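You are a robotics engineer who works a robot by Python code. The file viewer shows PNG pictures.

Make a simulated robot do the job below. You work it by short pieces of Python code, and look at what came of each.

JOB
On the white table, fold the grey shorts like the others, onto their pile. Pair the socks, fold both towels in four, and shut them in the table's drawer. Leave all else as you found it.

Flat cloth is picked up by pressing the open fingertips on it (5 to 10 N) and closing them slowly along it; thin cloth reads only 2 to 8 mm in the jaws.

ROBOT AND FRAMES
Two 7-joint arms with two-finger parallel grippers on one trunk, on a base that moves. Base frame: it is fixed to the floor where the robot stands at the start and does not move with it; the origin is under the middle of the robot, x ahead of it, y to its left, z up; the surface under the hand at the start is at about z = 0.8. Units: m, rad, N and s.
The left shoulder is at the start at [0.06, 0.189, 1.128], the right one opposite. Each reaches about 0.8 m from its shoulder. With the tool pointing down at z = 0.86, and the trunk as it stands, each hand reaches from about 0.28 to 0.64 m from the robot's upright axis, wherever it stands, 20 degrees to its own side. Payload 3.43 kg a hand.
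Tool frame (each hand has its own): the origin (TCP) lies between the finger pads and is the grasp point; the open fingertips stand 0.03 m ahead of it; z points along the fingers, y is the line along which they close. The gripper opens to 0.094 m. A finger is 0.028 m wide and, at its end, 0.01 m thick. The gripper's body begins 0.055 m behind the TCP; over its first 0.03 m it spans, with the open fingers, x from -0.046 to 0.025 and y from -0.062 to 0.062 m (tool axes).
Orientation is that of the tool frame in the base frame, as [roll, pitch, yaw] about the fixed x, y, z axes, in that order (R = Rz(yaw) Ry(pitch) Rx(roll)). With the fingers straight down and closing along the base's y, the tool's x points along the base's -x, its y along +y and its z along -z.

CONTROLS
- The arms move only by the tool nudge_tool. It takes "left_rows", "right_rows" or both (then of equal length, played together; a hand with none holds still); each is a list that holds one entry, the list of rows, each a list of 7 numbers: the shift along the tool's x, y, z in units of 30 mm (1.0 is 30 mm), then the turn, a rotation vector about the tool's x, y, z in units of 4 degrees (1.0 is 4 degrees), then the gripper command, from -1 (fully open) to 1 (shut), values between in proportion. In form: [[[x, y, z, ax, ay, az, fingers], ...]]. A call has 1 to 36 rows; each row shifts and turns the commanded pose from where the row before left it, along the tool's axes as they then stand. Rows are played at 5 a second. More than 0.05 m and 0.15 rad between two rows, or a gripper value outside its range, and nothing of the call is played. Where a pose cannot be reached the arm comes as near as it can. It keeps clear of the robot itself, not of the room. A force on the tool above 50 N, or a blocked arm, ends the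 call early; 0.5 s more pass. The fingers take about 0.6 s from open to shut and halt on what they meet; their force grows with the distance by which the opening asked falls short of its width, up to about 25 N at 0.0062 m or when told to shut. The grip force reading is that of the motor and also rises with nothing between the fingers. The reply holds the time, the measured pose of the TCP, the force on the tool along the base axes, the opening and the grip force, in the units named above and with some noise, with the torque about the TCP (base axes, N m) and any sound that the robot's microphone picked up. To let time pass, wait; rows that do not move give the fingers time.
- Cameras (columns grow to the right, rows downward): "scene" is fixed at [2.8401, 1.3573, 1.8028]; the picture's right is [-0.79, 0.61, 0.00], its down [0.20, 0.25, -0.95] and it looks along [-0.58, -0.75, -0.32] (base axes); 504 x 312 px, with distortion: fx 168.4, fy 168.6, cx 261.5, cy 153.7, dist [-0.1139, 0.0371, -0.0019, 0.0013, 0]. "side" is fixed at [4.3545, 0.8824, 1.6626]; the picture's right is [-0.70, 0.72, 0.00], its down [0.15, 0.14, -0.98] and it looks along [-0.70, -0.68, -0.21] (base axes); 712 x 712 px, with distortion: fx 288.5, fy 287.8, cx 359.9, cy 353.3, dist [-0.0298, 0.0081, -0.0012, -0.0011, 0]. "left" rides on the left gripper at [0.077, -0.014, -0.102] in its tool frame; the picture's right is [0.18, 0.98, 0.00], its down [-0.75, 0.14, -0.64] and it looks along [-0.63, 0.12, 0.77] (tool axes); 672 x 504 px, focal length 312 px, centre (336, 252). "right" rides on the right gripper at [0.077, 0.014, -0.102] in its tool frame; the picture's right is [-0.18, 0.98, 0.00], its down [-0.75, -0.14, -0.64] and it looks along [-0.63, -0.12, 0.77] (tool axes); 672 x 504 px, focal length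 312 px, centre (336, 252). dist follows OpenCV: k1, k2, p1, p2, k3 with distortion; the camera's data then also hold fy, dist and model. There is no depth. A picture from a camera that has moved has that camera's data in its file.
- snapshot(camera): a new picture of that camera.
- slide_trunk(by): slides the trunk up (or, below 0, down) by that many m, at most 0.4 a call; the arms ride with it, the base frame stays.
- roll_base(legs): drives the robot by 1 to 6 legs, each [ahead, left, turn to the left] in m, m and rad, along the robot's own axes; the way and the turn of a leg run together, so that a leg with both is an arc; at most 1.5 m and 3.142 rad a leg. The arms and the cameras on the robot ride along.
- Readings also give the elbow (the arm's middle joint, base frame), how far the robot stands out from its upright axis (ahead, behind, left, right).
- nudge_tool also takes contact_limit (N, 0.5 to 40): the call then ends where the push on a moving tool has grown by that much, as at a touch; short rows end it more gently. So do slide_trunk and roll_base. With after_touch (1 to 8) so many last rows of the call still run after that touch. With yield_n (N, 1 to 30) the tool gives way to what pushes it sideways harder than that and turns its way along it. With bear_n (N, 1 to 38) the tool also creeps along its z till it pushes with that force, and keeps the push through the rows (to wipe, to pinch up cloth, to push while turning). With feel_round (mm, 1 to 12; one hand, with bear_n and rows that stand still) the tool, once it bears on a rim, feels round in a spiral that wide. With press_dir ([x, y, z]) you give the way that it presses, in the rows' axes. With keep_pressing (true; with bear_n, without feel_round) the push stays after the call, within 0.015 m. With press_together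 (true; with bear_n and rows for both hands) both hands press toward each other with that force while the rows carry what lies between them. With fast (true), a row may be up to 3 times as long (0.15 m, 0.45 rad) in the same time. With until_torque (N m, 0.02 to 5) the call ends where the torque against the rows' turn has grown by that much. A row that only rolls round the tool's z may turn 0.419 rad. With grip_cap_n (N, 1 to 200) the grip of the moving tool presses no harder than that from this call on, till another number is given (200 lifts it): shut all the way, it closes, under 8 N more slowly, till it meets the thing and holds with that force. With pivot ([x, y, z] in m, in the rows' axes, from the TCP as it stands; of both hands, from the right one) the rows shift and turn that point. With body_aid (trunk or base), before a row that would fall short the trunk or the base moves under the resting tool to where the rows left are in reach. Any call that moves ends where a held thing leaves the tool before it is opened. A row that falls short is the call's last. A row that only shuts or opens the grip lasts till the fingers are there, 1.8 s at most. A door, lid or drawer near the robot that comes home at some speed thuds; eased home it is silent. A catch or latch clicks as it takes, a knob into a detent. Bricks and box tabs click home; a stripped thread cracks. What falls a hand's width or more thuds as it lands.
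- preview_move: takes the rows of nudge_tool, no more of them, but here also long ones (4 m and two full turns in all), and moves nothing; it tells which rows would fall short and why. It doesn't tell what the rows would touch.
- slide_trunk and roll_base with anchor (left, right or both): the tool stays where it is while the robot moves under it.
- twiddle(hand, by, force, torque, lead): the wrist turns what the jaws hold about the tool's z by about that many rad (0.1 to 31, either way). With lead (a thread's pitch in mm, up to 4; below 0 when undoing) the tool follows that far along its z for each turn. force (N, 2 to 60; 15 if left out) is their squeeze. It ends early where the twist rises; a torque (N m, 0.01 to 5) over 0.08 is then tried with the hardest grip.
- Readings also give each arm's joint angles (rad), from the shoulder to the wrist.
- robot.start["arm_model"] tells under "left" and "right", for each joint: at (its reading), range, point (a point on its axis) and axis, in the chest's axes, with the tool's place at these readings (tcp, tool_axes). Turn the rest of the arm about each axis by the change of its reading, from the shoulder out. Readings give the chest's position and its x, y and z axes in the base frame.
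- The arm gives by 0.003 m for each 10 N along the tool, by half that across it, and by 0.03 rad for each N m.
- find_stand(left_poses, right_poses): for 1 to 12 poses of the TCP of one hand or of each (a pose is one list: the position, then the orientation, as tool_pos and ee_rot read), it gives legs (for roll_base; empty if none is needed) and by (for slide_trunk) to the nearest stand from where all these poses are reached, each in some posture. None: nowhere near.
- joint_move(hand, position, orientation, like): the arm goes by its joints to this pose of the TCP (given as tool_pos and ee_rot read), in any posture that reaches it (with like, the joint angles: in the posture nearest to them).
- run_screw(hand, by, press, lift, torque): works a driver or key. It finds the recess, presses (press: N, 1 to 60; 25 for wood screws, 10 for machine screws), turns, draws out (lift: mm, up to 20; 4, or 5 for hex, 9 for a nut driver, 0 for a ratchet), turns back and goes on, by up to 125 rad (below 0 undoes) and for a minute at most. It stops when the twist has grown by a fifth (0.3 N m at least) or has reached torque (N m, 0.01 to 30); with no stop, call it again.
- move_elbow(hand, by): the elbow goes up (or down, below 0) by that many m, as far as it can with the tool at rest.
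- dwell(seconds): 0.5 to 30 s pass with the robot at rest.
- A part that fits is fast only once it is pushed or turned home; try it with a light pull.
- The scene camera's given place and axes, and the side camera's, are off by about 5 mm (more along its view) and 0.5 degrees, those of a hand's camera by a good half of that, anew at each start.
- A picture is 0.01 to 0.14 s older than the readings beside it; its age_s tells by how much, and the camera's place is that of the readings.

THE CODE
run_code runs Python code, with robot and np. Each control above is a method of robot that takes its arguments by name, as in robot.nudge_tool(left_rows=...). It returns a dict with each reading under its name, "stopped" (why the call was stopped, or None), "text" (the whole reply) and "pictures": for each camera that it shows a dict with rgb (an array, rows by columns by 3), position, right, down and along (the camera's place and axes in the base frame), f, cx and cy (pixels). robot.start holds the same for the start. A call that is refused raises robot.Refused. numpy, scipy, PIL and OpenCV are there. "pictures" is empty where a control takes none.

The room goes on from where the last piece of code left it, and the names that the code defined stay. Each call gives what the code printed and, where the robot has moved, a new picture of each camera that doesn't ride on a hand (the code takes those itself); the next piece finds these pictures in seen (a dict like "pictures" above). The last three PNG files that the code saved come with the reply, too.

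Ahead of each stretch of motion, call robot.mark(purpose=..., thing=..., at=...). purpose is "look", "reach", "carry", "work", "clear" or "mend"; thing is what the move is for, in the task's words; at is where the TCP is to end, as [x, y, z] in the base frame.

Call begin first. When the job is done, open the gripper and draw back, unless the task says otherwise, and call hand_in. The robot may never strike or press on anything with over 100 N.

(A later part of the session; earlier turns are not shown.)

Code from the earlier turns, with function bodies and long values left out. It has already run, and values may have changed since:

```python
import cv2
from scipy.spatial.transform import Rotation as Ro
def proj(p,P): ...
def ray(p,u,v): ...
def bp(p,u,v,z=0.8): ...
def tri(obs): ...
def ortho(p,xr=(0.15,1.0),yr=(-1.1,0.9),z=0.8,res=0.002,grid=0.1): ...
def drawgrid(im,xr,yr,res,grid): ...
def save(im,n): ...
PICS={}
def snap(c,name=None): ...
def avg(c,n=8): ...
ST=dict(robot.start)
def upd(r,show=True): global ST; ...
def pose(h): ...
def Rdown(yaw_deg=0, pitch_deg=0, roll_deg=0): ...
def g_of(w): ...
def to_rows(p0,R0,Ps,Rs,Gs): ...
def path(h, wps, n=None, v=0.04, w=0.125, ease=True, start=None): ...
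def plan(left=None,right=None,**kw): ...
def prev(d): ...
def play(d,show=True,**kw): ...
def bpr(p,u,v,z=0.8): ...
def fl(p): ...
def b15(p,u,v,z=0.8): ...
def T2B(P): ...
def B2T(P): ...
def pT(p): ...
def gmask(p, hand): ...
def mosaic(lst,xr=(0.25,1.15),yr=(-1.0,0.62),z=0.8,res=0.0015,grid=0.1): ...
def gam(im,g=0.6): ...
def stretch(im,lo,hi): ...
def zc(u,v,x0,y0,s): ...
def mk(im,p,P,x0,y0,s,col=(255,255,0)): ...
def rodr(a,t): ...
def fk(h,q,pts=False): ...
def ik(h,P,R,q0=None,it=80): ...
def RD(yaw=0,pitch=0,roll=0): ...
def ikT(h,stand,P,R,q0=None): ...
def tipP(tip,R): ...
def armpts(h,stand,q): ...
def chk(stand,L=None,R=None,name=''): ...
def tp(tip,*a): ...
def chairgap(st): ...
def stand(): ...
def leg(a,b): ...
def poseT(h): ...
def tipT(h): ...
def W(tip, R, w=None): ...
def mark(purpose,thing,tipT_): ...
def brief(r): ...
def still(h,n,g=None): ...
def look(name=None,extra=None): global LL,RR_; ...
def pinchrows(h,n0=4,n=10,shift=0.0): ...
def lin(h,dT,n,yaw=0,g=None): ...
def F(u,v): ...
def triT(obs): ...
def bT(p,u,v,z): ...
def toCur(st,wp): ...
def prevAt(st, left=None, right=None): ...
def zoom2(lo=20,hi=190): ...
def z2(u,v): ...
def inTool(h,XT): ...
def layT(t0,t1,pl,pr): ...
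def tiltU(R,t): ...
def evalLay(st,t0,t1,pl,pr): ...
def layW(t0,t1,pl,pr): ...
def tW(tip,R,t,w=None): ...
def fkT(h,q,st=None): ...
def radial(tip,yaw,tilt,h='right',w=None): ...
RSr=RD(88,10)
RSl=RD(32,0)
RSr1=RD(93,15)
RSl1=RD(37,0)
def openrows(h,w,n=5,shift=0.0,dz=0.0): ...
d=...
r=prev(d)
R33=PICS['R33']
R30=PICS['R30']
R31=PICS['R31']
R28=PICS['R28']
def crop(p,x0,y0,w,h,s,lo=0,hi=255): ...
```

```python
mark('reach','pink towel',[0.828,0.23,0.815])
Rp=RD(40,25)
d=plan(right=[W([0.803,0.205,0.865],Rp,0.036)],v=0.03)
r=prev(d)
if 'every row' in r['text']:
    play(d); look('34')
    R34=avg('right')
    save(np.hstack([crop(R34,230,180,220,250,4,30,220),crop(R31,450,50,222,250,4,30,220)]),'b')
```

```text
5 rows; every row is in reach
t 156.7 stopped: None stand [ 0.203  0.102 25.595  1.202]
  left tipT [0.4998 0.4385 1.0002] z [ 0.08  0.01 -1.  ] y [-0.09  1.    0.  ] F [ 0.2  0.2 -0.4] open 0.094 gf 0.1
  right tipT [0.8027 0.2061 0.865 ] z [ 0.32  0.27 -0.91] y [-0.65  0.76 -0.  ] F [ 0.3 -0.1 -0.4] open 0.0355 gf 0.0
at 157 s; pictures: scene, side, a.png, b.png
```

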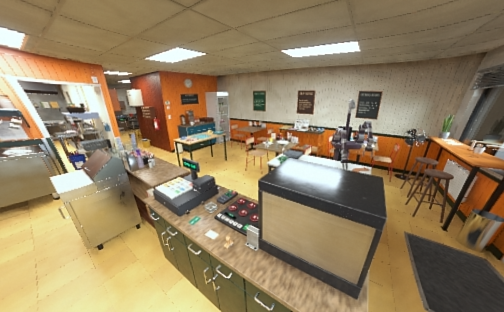

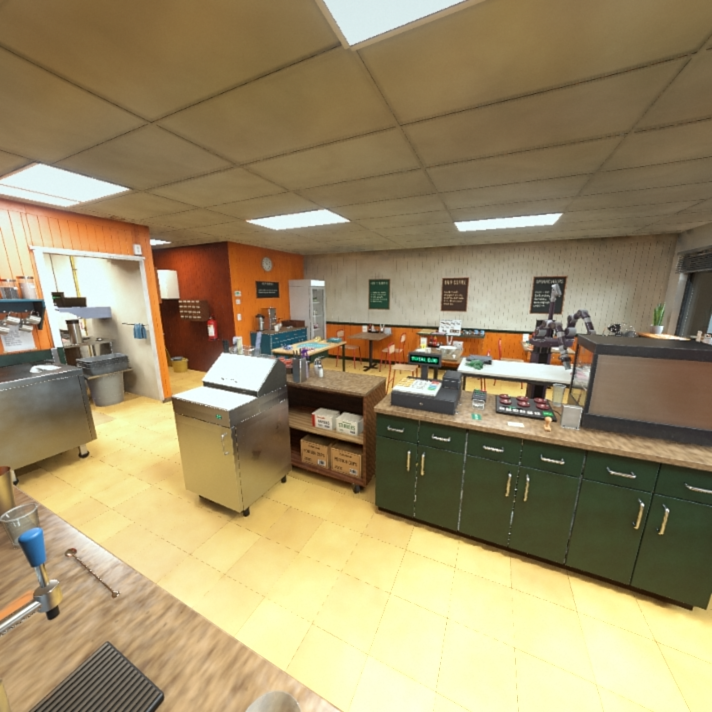

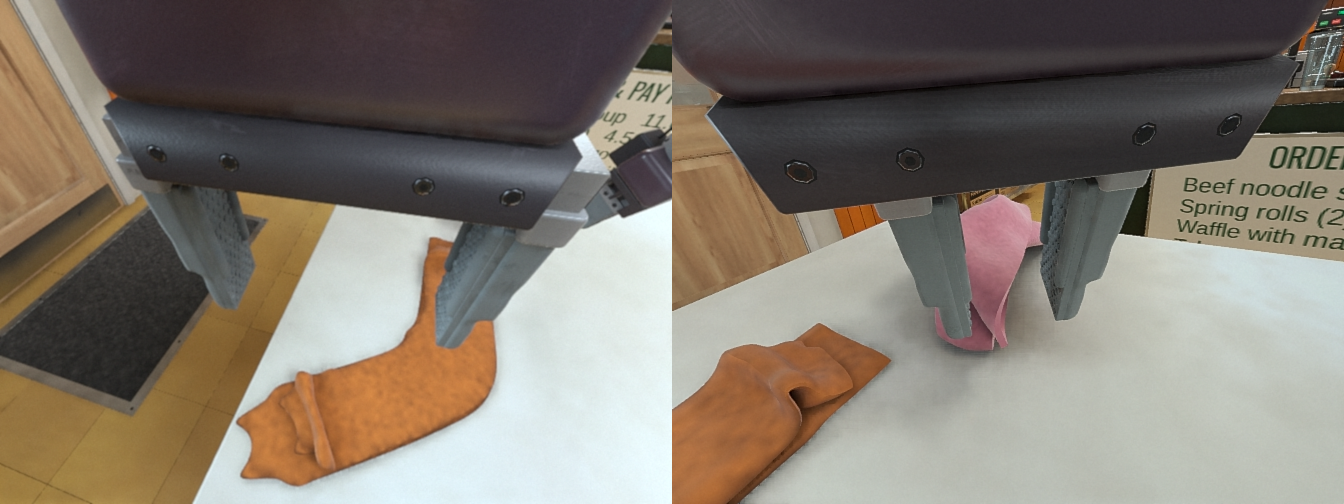

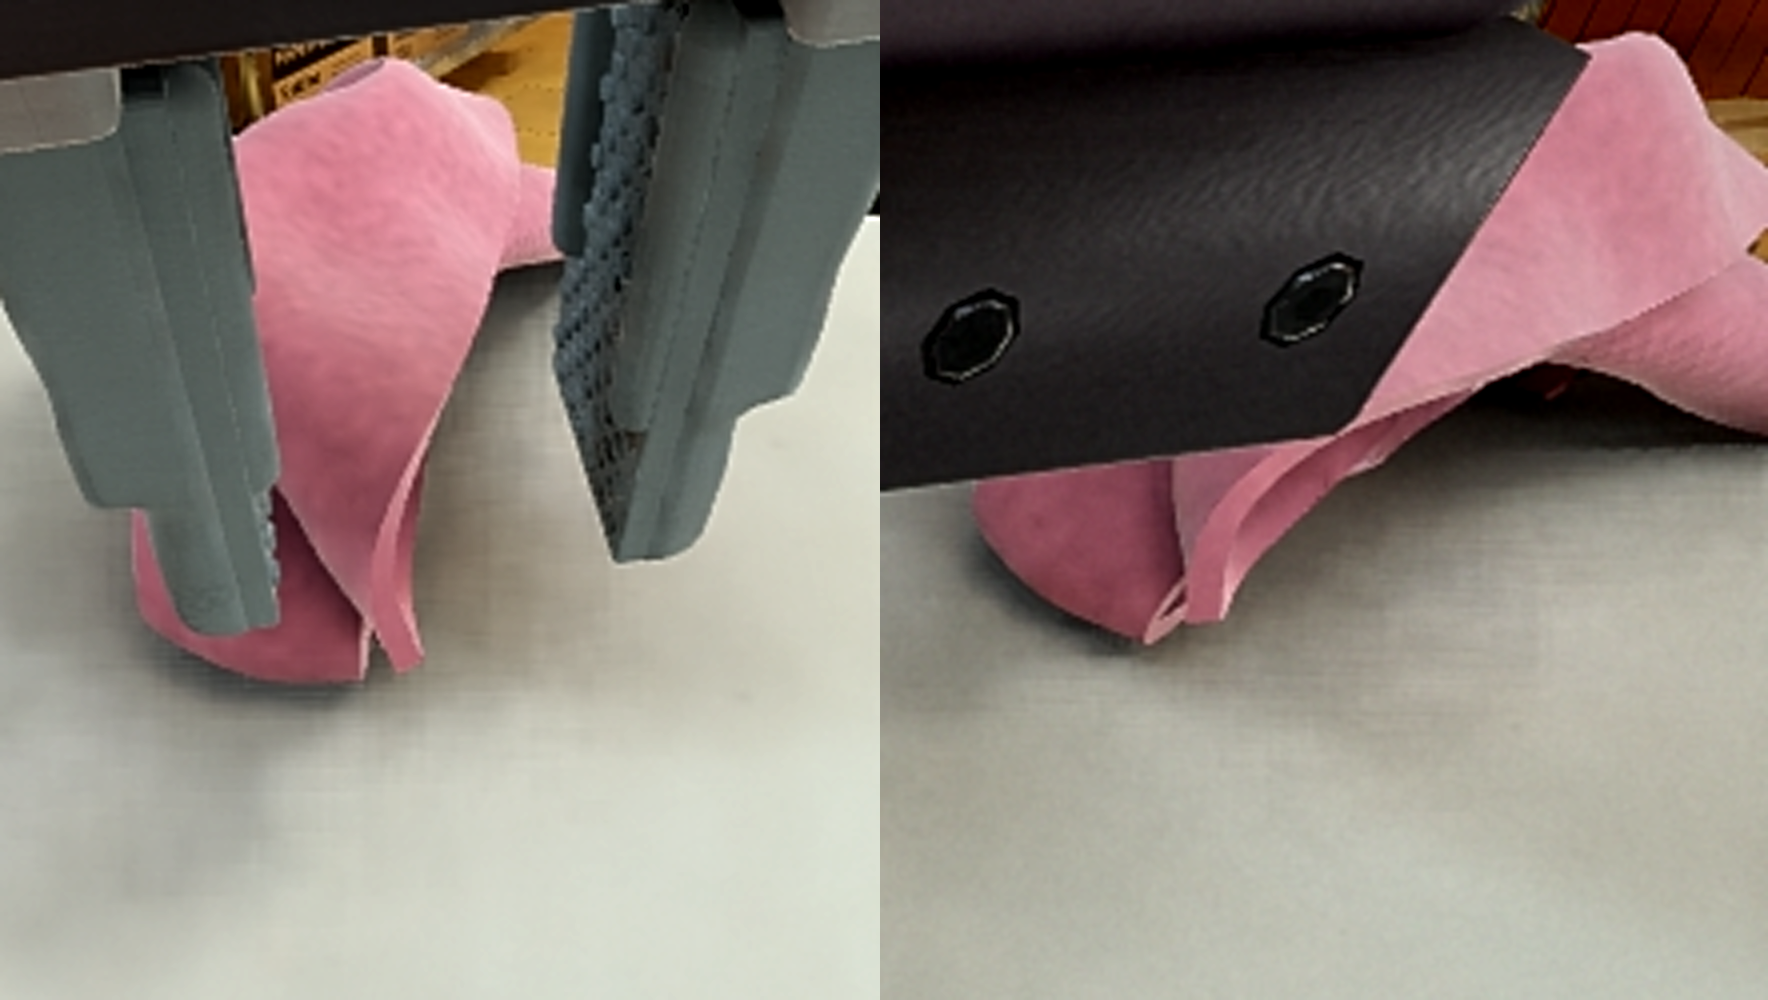

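```python
def cz(u,v,x0,y0,s): return ((u+.5)/s-.5+x0,(v+.5)/s-.5+y0)
print('tip',triT([(R34,*cz(410,665,230,180,4)),(R31,*cz(325,620,450,50,4)),(R33,*z2(652,405))]))
print('lobe',triT([(R34,*cz(362,678,230,180,4)),(R31,*cz(270,642,450,50,4)),(R33,*cz(378,668,280,200,4))]))
def curve3(pA,ptsA,pB,polyB):
    # intersect rays of A with the polyline seen in B
    out=[];polyB=np.array([F(*q) for q in polyB],float)
    dense=np.concatenate([np.linspace(a,b,30) for a,b in zip(polyB[:-1],polyB[1:])])
    for q in ptsA:
        dd=ray(pA,*F(*q)); t=np.arange(0.05,0.8,0.0005); X=np.array(pA['position'])+t[:,None]*dd
        D=np.linalg.norm(proj(pB,X)[:,None]-dense[None],axis=2).min(1); i=D.argmin(); out.append((B2T(X[i]).round(4),round(float(D[i]),1)))
    return out
rimA=[cz(*q,230,180,4) for q in[(395,655),(372,590),(385,520),(415,460),(455,380),(495,280)]]
rimB=[cz(q[0]-880,q[1],450,50,4) for q in[(1188,620),(1195,555),(1225,500),(1275,452),(1340,430),(1450,400),(1600,340),(1750,250)]]
for x in curve3(R34,rimA,R31,rimB): print('rim',x)
lA=[cz(*q,230,180,4) for q in[(360,610),(325,555),(285,495)]]
lB=[cz(q[0]-880,q[1],450,50,4) for q in[(1190,585),(1178,530),(1175,462),(1175,400)]]
for x in curve3(R34,lA,R31,lB): print('left edge',x)
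```

```text
tip (array([0.8176, 0.2204, 0.822 ]), np.float64(6.6))
lobe (array([0.8237, 0.2339, 0.809 ]), np.float64(6.0))
rim (array([0.8142, 0.2218, 0.8229]), 8.8)
rim (array([0.8465, 0.249 , 0.8016]), 4.0)
rim (array([0.8272, 0.2304, 0.836 ]), 0.2)
rim (array([0.831 , 0.2263, 0.8459]), 0.2)
rim (array([0.857 , 0.2339, 0.8445]), 0.4)
rim (array([0.8978, 0.2475, 0.8431]), 0.6)
left edge (array([0.8042, 0.2196, 0.8397]), 9.1)
left edge (array([0.8286, 0.2443, 0.8238]), 9.0)
left edge (array([0.8723, 0.289 , 0.7948]), 9.4)
at 157 s; pictures: none, as the robot has not moved
```

```python
print(triT([(R34,*cz(410,665,230,180,4)),(R33,*z2(652,405)),(R30,465,268)]))
d=plan(right=[W([0.8275,0.229,0.824],Rp,0.032)],v=0.015)
play(d); look('35')
R35=avg('right',3); save(crop(R35,230,180,220,200,4,30,220),'b')
```

```text
(array([0.8206, 0.2221, 0.8185]), np.float64(5.0))
t 158.2 stopped: None stand [ 0.203  0.102 25.599  1.202]
  left tipT [0.4998 0.4386 1.0001] z [ 0.08  0.01 -1.  ] y [-0.09  1.    0.  ] F [ 0.2  0.2 -0.4] open 0.094 gf 0.1
  right tipT [0.8264 0.2288 0.8232] z [ 0.32  0.27 -0.91] y [-0.64  0.77  0.  ] F [ 0.3 -0.1 -0.6] open 0.0324 gf 0.0
at 158 s; pictures: scene, side, a.png, b.png
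```

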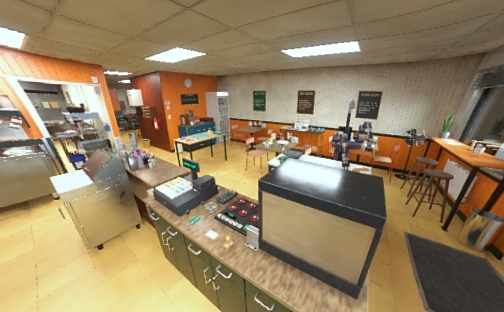

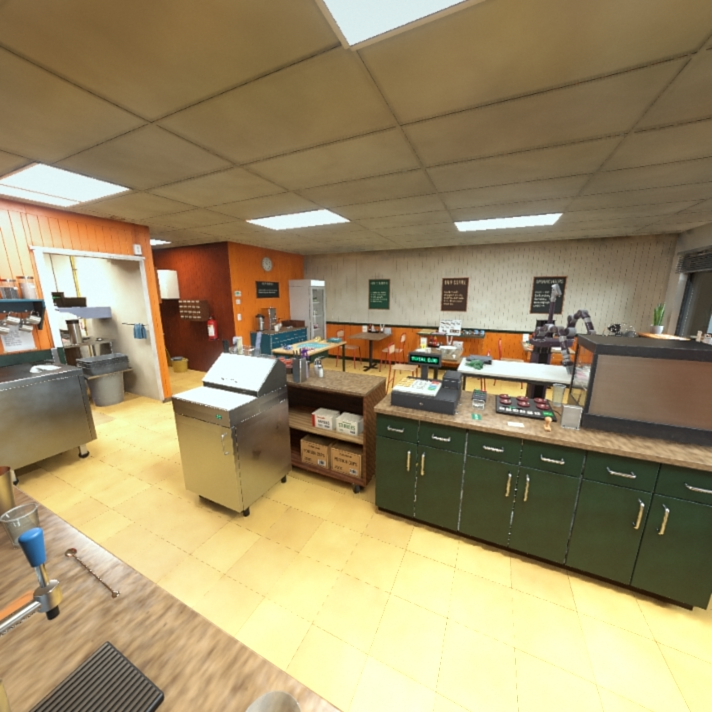

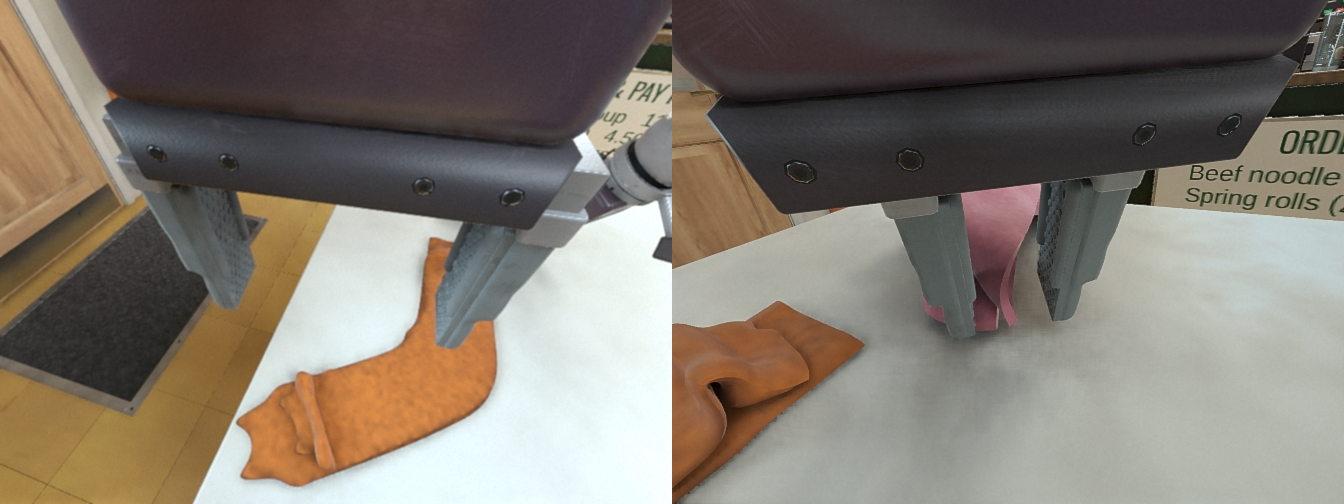

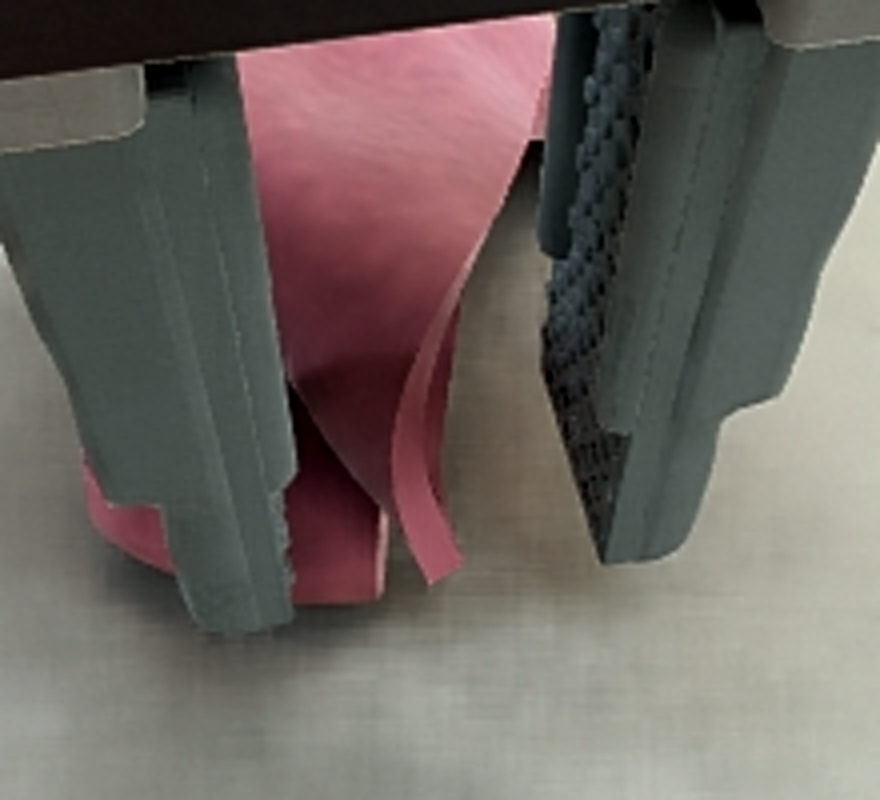

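```python
for n,a,b in [('tip',(410,665),(445,572)),('lobe',(362,678),(378,600)),('rim bend',(380,575),(405,440))]:
    X,e=triT([(R34,*cz(*a,230,180,4)),(R35,*cz(*b,230,180,4))]); print(n,X,e,inTool('right',X))
```

```text
tip [0.8124 0.2183 0.8239] 0.4 [ 0.0156  0.0009 -0.0079]
lobe [0.8189 0.2324 0.8102] 0.3 [0.0086 0.0075 0.0104]
rim bend [0.8077 0.2185 0.8436] 0.7 [ 0.0106  0.004  -0.0273]
at 158 s; pictures: none, as the robot has not moved
```

```python
play({'right':[[0,0,0,0,0,0,float(g)] for g in (0.6,0.85,1,1,1)]})
mark('carry','pink towel',[0.6,0.0,1.25])
d=plan(right=[W([0.82,0.222,0.88],Rp),W([0.77,0.19,1.0],RD(60,15)),tW([0.66,0.16,1.07],RD(110,0),12)])
r=prev(d)
if 'every row' in r['text'] and ST['right_opening']>0.0008:
    play(d); look('36')
```

```text
t 160.1 stopped: None stand [ 0.203  0.102 25.603  1.202]
  left tipT [0.4999 0.4386 1.0001] z [ 0.08  0.01 -1.  ] y [-0.09  1.    0.  ] F [ 0.3  0.1 -0.5] open 0.094 gf 0.0
  right tipT [0.8276 0.2289 0.8238] z [ 0.32  0.27 -0.91] y [-0.64  0.77 -0.  ] F [ 0.3 -0.  -0.5] open 0.0031 gf 25.0
14 rows; every row is in reach
t 163.5 stopped: None stand [ 0.203  0.101 25.599  1.202]
  left tipT [0.4999 0.4387 1.    ] z [ 0.08  0.01 -1.  ] y [-0.09  1.    0.  ] F [ 0.3  0.1 -0.1] open 0.094 gf 0.0
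  right tipT [0.6596 0.1584 1.07  ] z [ 0.21  0.01 -0.98] y [-0.92 -0.34 -0.2 ] F [ 0.6 -0.  -0.7] open 0.003 gf 25.3
at 164 s; pictures: scene, side, a.png
```

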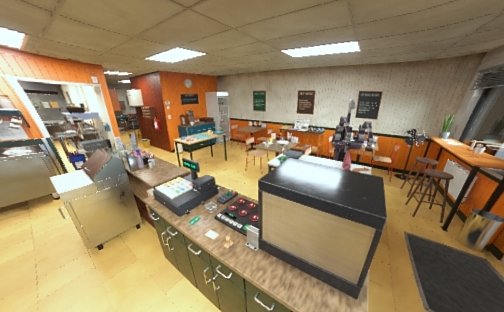

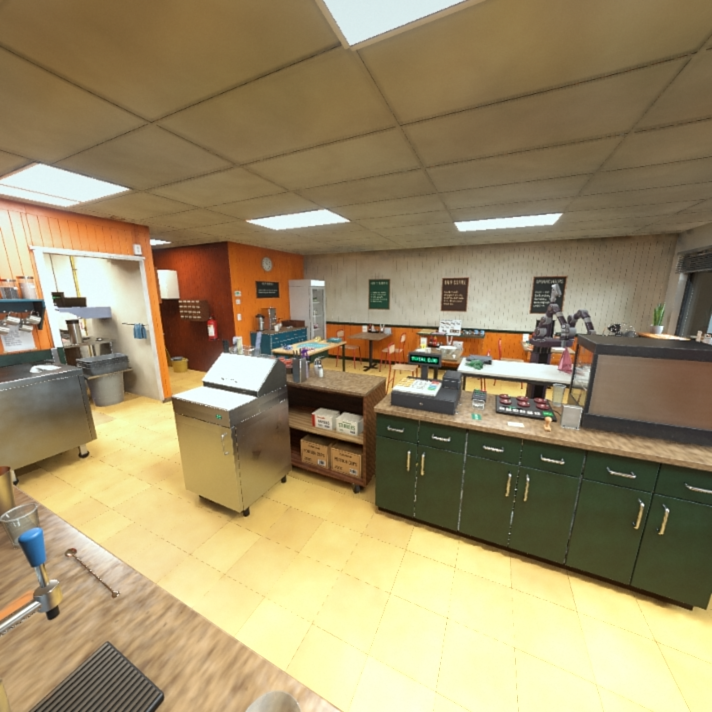

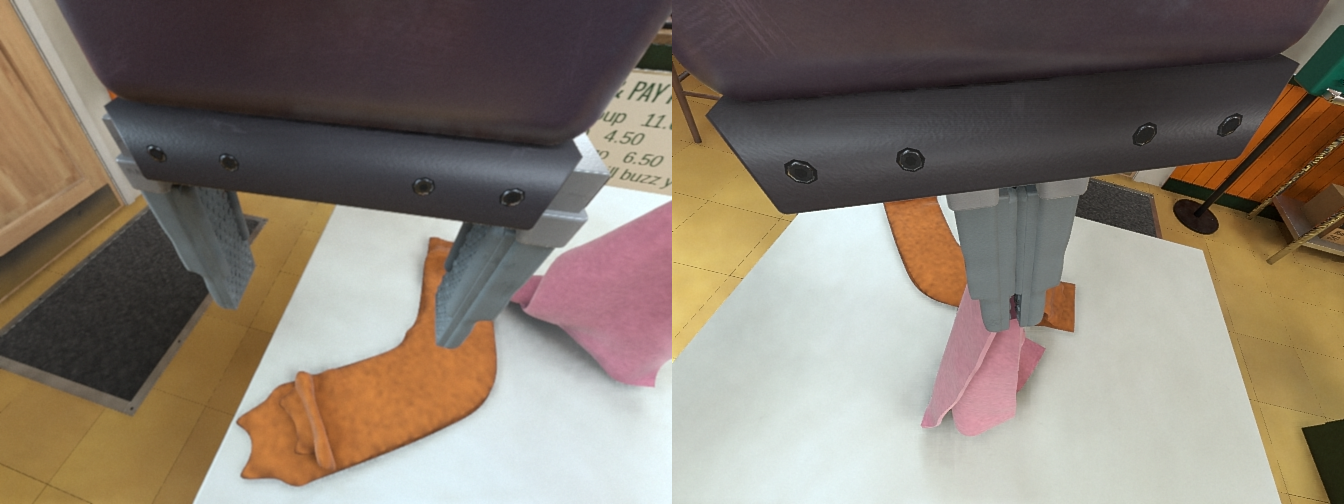

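```python
upd(robot.slide_trunk(by=0.15),False)
PICS['R37']=snap('right');PICS['L37']=snap('left')
upd(robot.roll_base(legs=[leg(stand(),(0.15,0.09,0))]))
look('38')
s=avg('side',6); save(cv2.resize(s['rgb'][290:410,470:600],None,fx=6,fy=6,interpolation=cv2.INTER_CUBIC),'b')
```

```text
t 169.1 stopped: None stand [ 0.148  0.089 -0.021  1.352]
  left tipT [0.5627 0.2648 1.1504] z [ 0.08 -0.03 -1.  ] y [0.35 0.94 0.  ] F [-0.1 -0.1  0. ] open 0.094 gf 0.1
  right tipT [ 0.5858 -0.0579  1.2204] z [ 0.19 -0.08 -0.98] y [-0.98  0.08 -0.2 ] F [ 0.3 -0.1 -0.7] open 0.003 gf 25.1
at 171 s; pictures: scene, side, a.png, b.png
```

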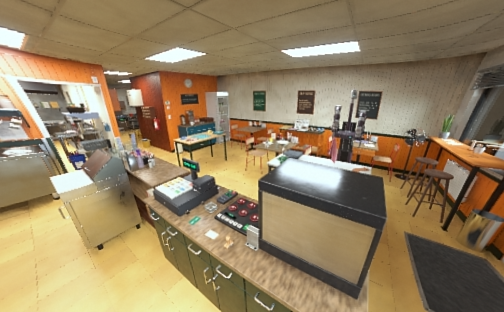

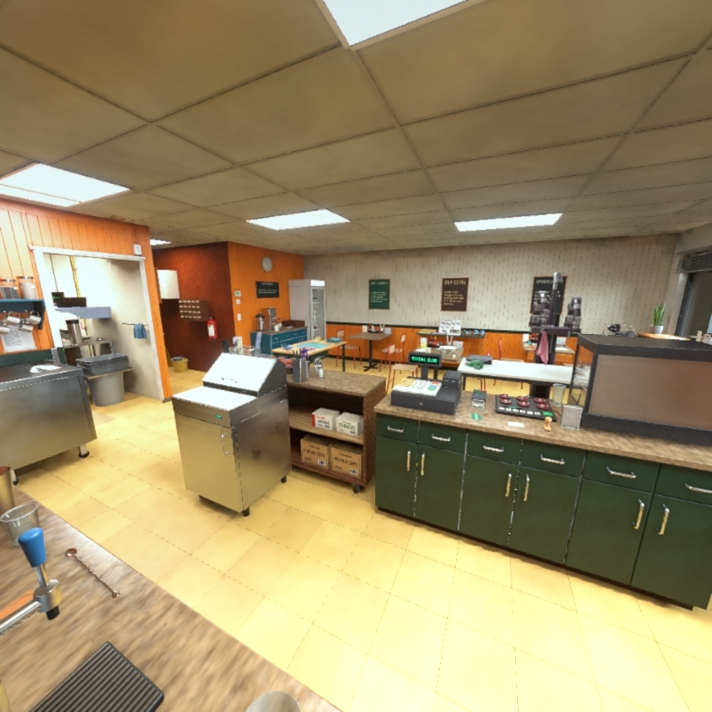

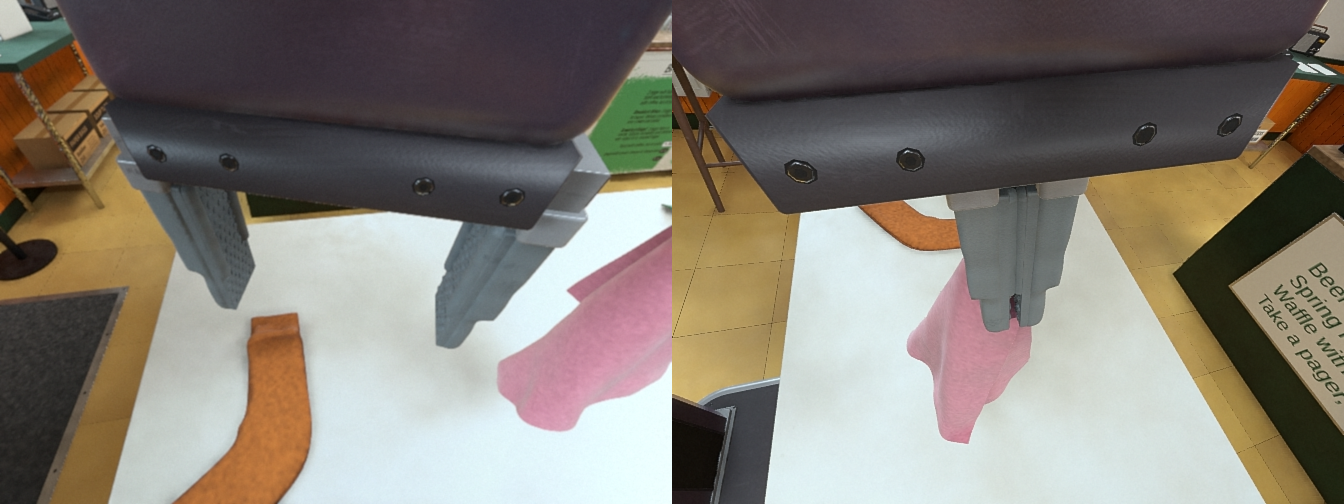

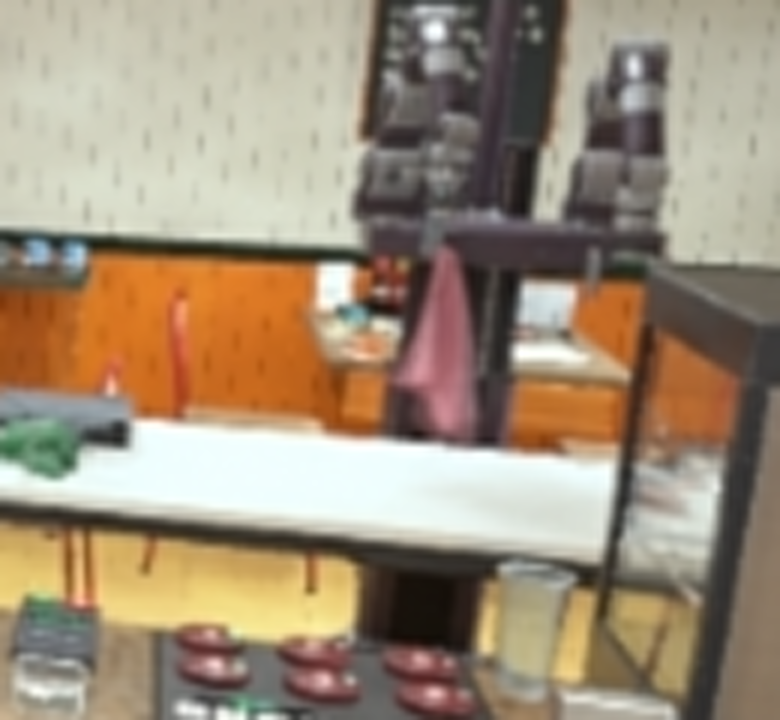

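```python
mark('reach','pink towel',[0.64,0.0,0.98])
d=plan(left=[W([0.62,0.17,1.04],RD(-92,48),0.094)])
r=prev(d)
if 'every row' in r['text']:
    play(d); look('39')
    L39=avg('left',4); R39=avg('right',4)
    save(np.hstack([crop(L39,200,180,280,300,3,30,240),crop(R39,200,200,260,300,3,30,240)]),'b')
```

```text
13 rows; every row is in reach
t 174.7 stopped: None stand [ 0.151  0.089 -0.07   1.354]
  left tipT [0.6217 0.1701 1.0401] z [-0.03 -0.74 -0.67] y [ 1.   -0.03 -0.  ] F [-0.4  0.4  0.6] open 0.094 gf 0.1
  right tipT [ 0.5869 -0.0574  1.2201] z [ 0.19 -0.08 -0.98] y [-0.98  0.09 -0.2 ] F [ 0.3 -0.  -0.8] open 0.003 gf 24.8
at 175 s; pictures: scene, side, a.png, b.png
```

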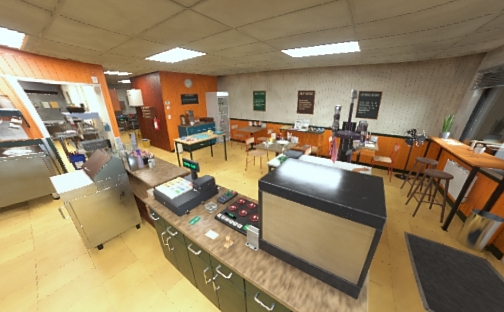

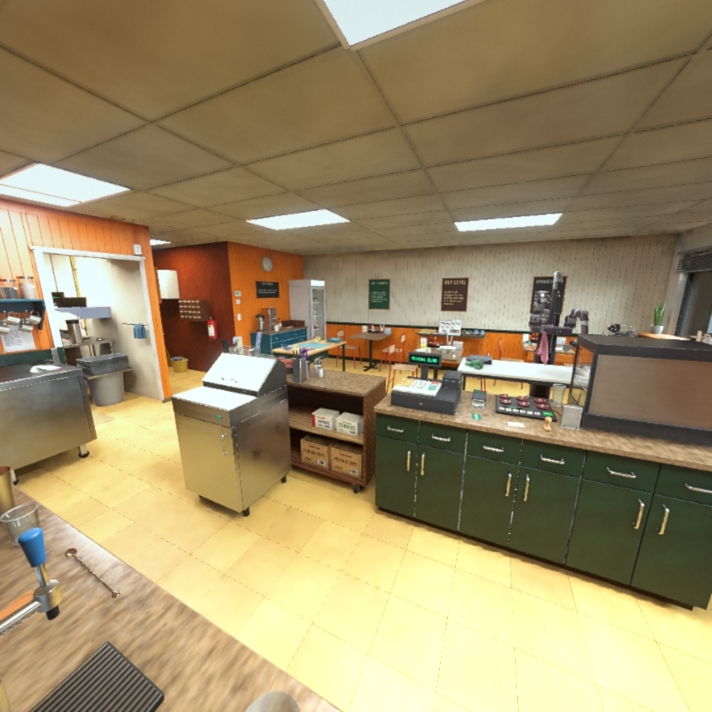

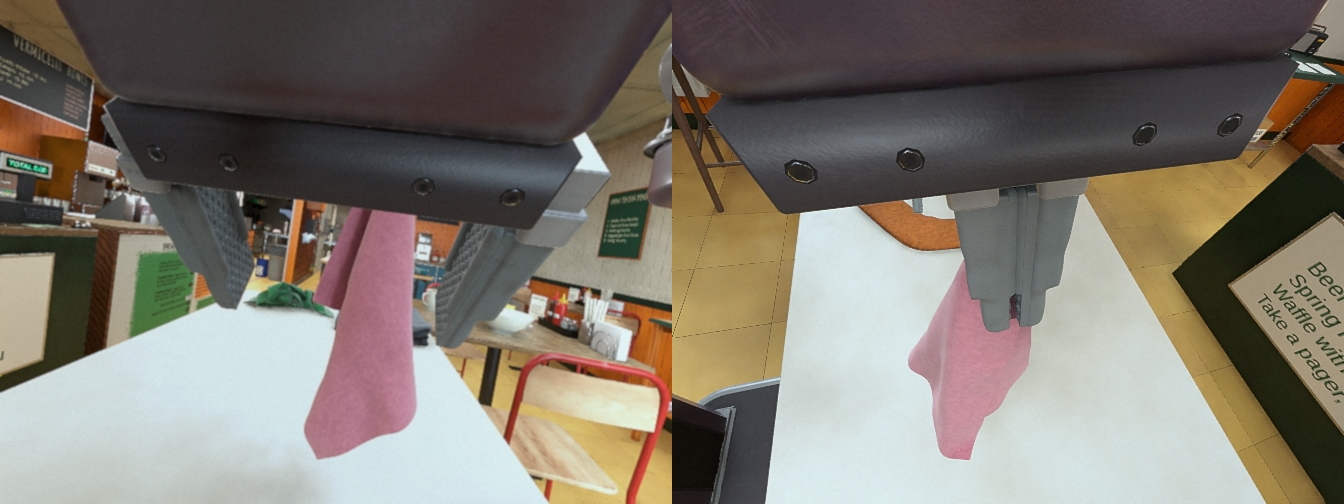

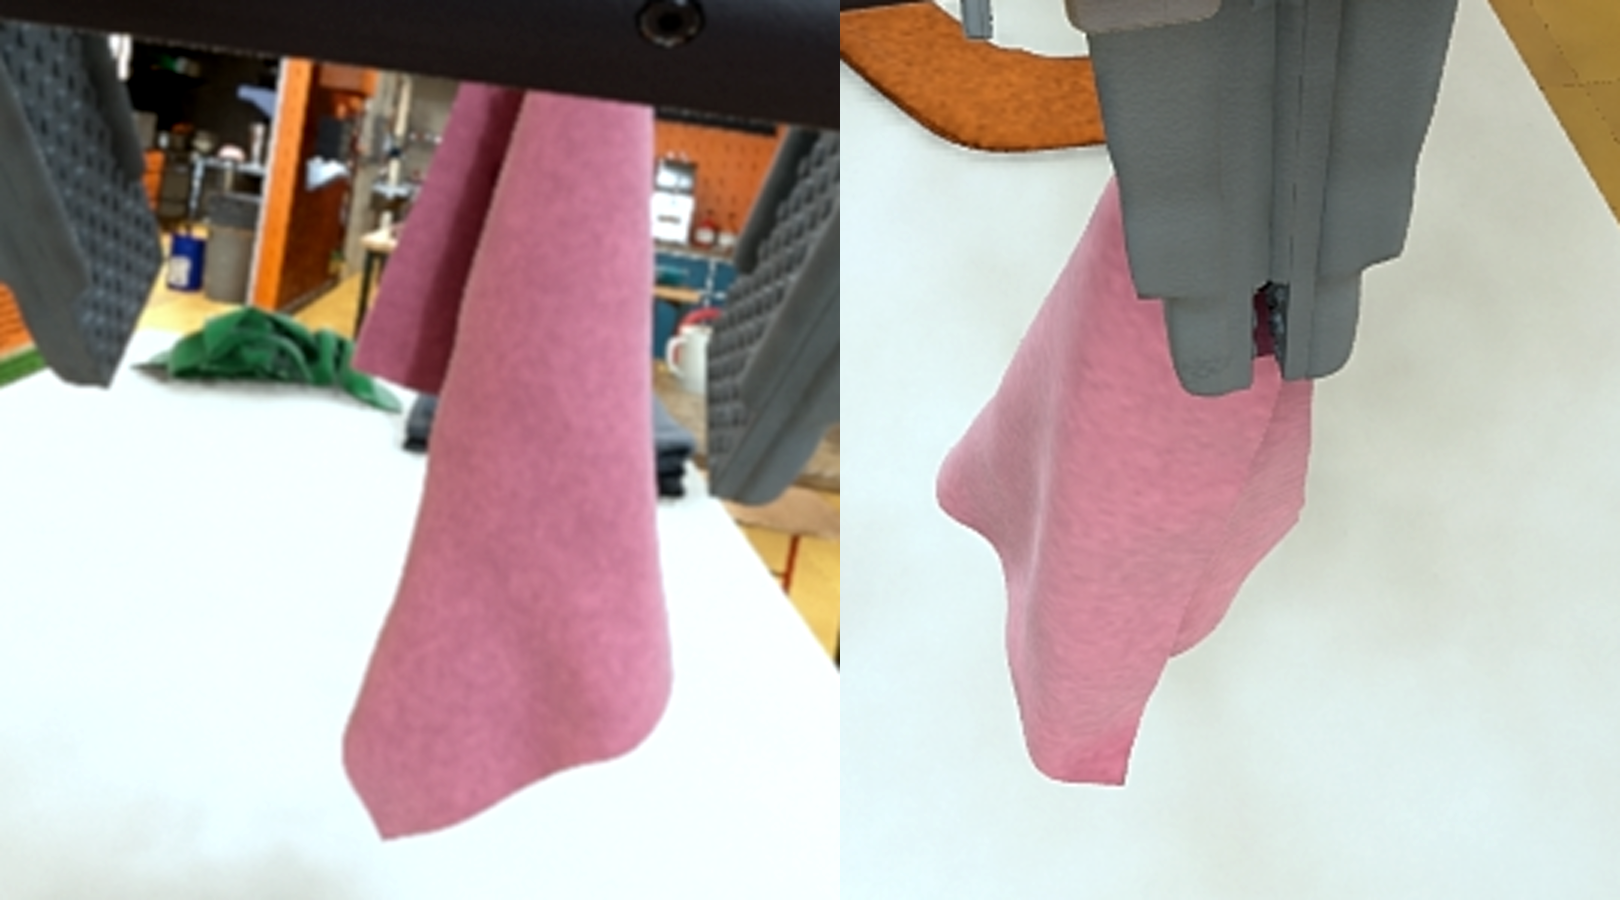

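```python
L38=PICS['L38']
c1=cz(352,370,200,180,3); cb=cz(382,840,200,180,3)
print('far corner L38/L39',triT([(L39,*c1),(L38,567,290)]))
for q in [(458,520),(285,785),(335,655)]:
    print(q,'with c1',triT([(L39,*c1),(R39,*cz(*q,200,200,3))]),'with cb',triT([(L39,*cb),(R39,*cz(*q,200,200,3))]))
print('bottom L38/L39',triT([(L39,*cb),(L38,497,390)]))
p=snap('left'); print(np.abs(p['rgb'].astype(int)-L39['rgb']).mean())
def pinkmask(im):
    im=im.astype(int); return (im[...,0]-im[...,1]>35)&(im[...,2]-im[...,1]>5)
for q in (PICS['L39'],L39,p):
    m=pinkmask(fl(q))[220:480,280:430]; ys,xs=np.nonzero(m); print(xs.mean(),ys.mean(),len(xs))
```

```text
far corner L38/L39 (array([ 0.6505, -0.0233,  0.9934]), np.float64(3.3))
(458, 520) with c1 (array([ 0.6591, -0.0399,  0.9929]), np.float64(3.0)) with cb (array([ 0.6615, -0.0021,  0.8551]), np.float64(37.8))
(285, 785) with c1 (array([ 0.6237, -0.1009,  0.9742]), np.float64(36.2)) with cb (array([ 0.6139, -0.0961,  0.7655]), np.float64(3.5))
(335, 655) with c1 (array([ 0.6341, -0.0691,  0.9808]), np.float64(22.1)) with cb (array([ 0.6293, -0.0474,  0.8048]), np.float64(8.7))
bottom L38/L39 (array([0.6071, 0.0304, 0.8521]), np.float64(9.1))
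2.52587927532124
87.48068927789934 119.75 18280
93.53278867102397 119.41078431372549 18360
93.50854561288918 119.45950359242325 18372
at 175 s; pictures: none, as the robot has not moved
```

```python
L39=avg('left',4);R39=avg('right',4)
save(np.hstack([crop(L39,280,200,130,150,6,30,240),crop(R39,280,280,130,150,6,30,240)]),'b')
A=[cz(*q,200,180,3) for q in[(352,370),(385,378),(415,388),(438,394)]]
Bp=[cz(*q,200,200,3) for q in[(458,520),(410,570),(375,625),(335,655)]]
for x in curve3(L39,A,R39,Bp): print('bottom edge',x)
A=[cz(*q,200,180,3) for q in[(370,320),(400,245),(430,165)]]
Bp=[cz(*q,200,200,3) for q in[(458,520),(466,490),(472,430),(472,380)]]
for x in curve3(L39,A,R39,Bp): print('side edge',x)
print(B2T(L39['position']),B2T(R39['position']))
```

```text
bottom edge (array([ 0.6561, -0.0433,  0.991 ]), 0.1)
bottom edge (array([ 0.6434, -0.0507,  0.9882]), 0.3)
bottom edge (array([ 0.6313, -0.0598,  0.9841]), 0.2)
bottom edge (array([ 0.6218, -0.0668,  0.9815]), 0.1)
side edge (array([ 0.6519, -0.0442,  1.0116]), 4.0)
side edge (array([ 0.6448, -0.0507,  1.0422]), 1.1)
side edge (array([ 0.6376, -0.0535,  1.0754]), 0.2)
[0.61193035 0.32064411 1.0722    ] [ 0.53974145 -0.12090997  1.3509    ]
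at 175 s; pictures: b.png
```

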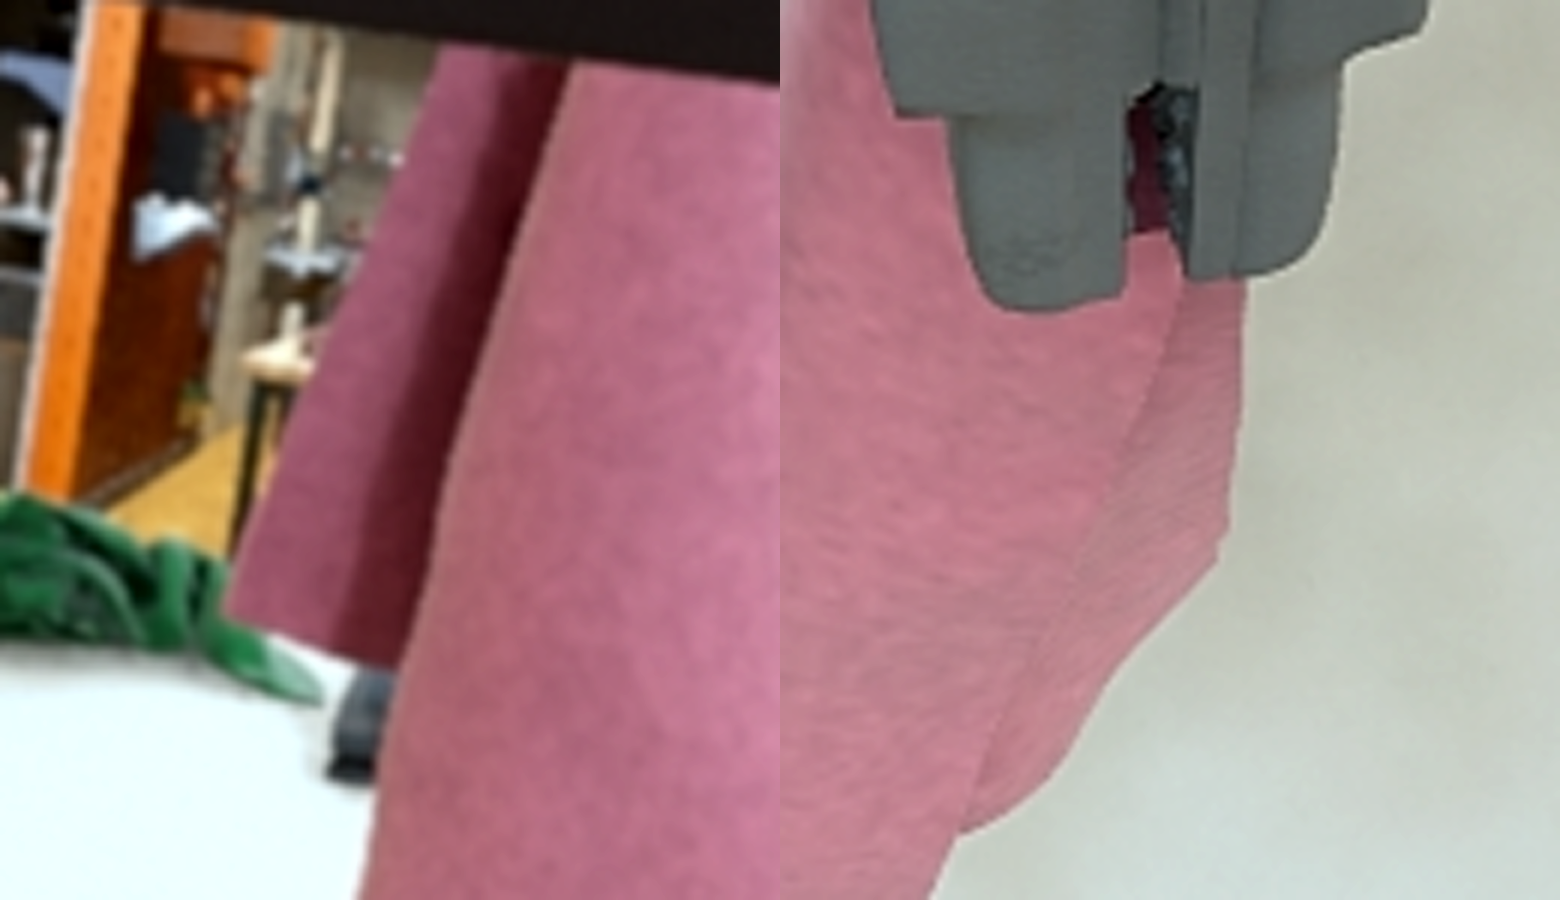

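```python
Rg=RD(-80,60)
d=plan(left=[W([0.56,0.075,1.03],Rg,0.06)],right=[W([0.56,-0.09,1.22],Ro.from_euler('z',65,degrees=True)*poseT('right')[1])],w=0.09)
r=prev(d)
if 'every row' in r['text']:
    for h in d: d[h]+=[[0,0,0,0,0,0,d[h][-1][6]]]*3
    play(d); L40=avg('left',3); R40=avg('right',3); look('40'); print(ST['left_joint angles'],ST['right_joint angles'])
```

```text
14 rows; left hand would fall short: row 12 (row 12: joint 6, 7 at its end (1 is at the shoulder); short by 0.008 m and 0.052 rad; another posture of the arm reaches the last pose; with body_aid the robot looks for a place from which the rows are in reach)
at 175 s; pictures: scene, side
```

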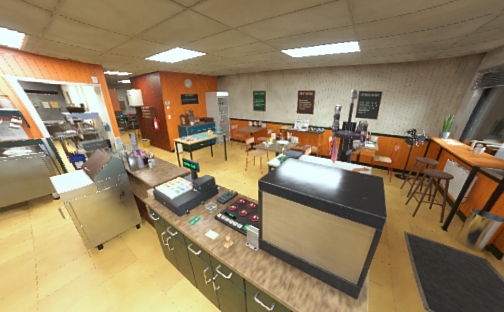

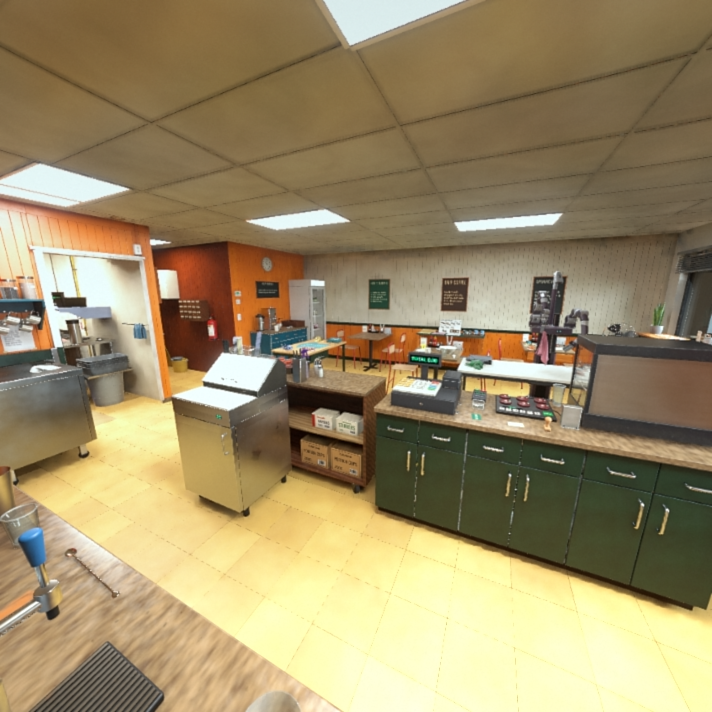

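```python
print(ST['left_joint angles'],ST['right_joint angles'])
Rr1=Ro.from_euler('z',65,degrees=True)*poseT('right')[1]
for yw,pt,uu in [(-80,52,0.56),(-76,55,0.58),(-78,50,0.58)]:
    Rg=RD(yw,pt)
    d=plan(left=[W([uu,0.07,1.04],Rg,0.06),W([uu+0.018,-0.04,0.995],Rg),W([0.55,0.08,1.08],RD(-90,20)),W([0.52,0.15,1.14],RD(-90,0))],right=[W([uu,-0.09,1.22],Rr1),W([uu,-0.09,1.22],Rr1),W([0.54,-0.1,1.18],RD(110,0)),W([0.52,-0.1,1.14],RD(90,0))])
    prev(d)
```

```text
[0.159, 0.962, 0.433, 1.379, 1.098, 0.956, -2.695] [-0.187, 0.382, -0.061, 2.152, -0.248, 0.504, -1.084]
19 rows; every row is in reach
19 rows; every row is in reach
19 rows; every row is in reach
at 175 s; pictures: scene, side
```

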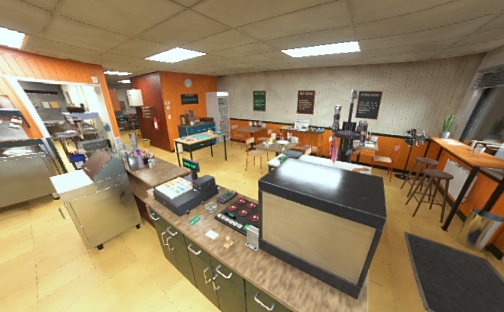

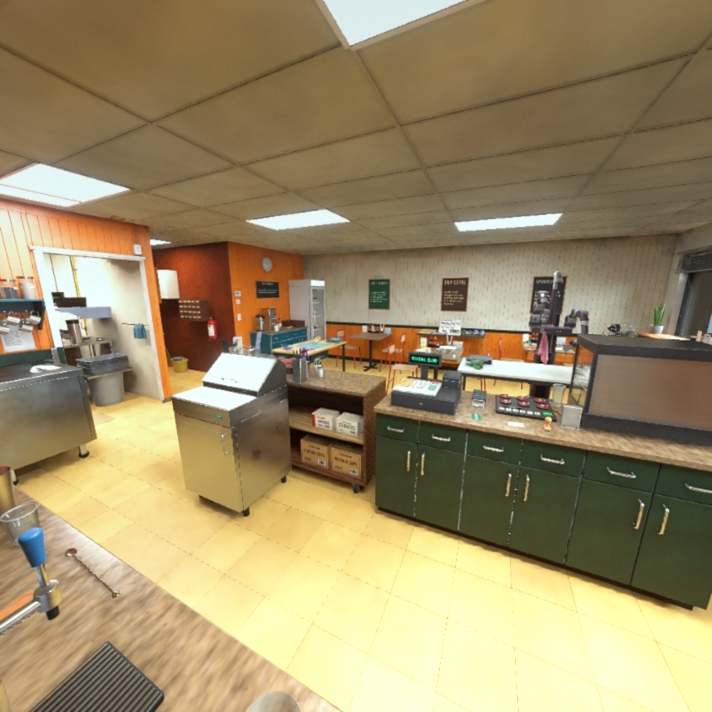

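```python
Rg=RD(-77,54)
d=plan(left=[W([0.575,0.075,1.04],Rg,0.06)],right=[W([0.58,-0.09,1.22],Rr1)],w=0.09)
for h in d: d[h]+=[[0,0,0,0,0,0,d[h][-1][6]]]*3
play(d); look('40')
```

```text
t 179.5 stopped: None stand [ 0.151  0.089 -0.07   1.35 ]
  left tipT [0.5738 0.0745 1.0399] z [ 0.18 -0.79 -0.58] y [ 0.98  0.22 -0.  ] F [-0.7  0.7  0.5] open 0.0611 gf 0.0
  right tipT [ 0.5795 -0.0903  1.2197] z [ 0.16  0.14 -0.98] y [-0.49 -0.85 -0.2 ] F [ 0.3 -0.1 -0.7] open 0.003 gf 25.1
at 180 s; pictures: scene, side, a.png
```

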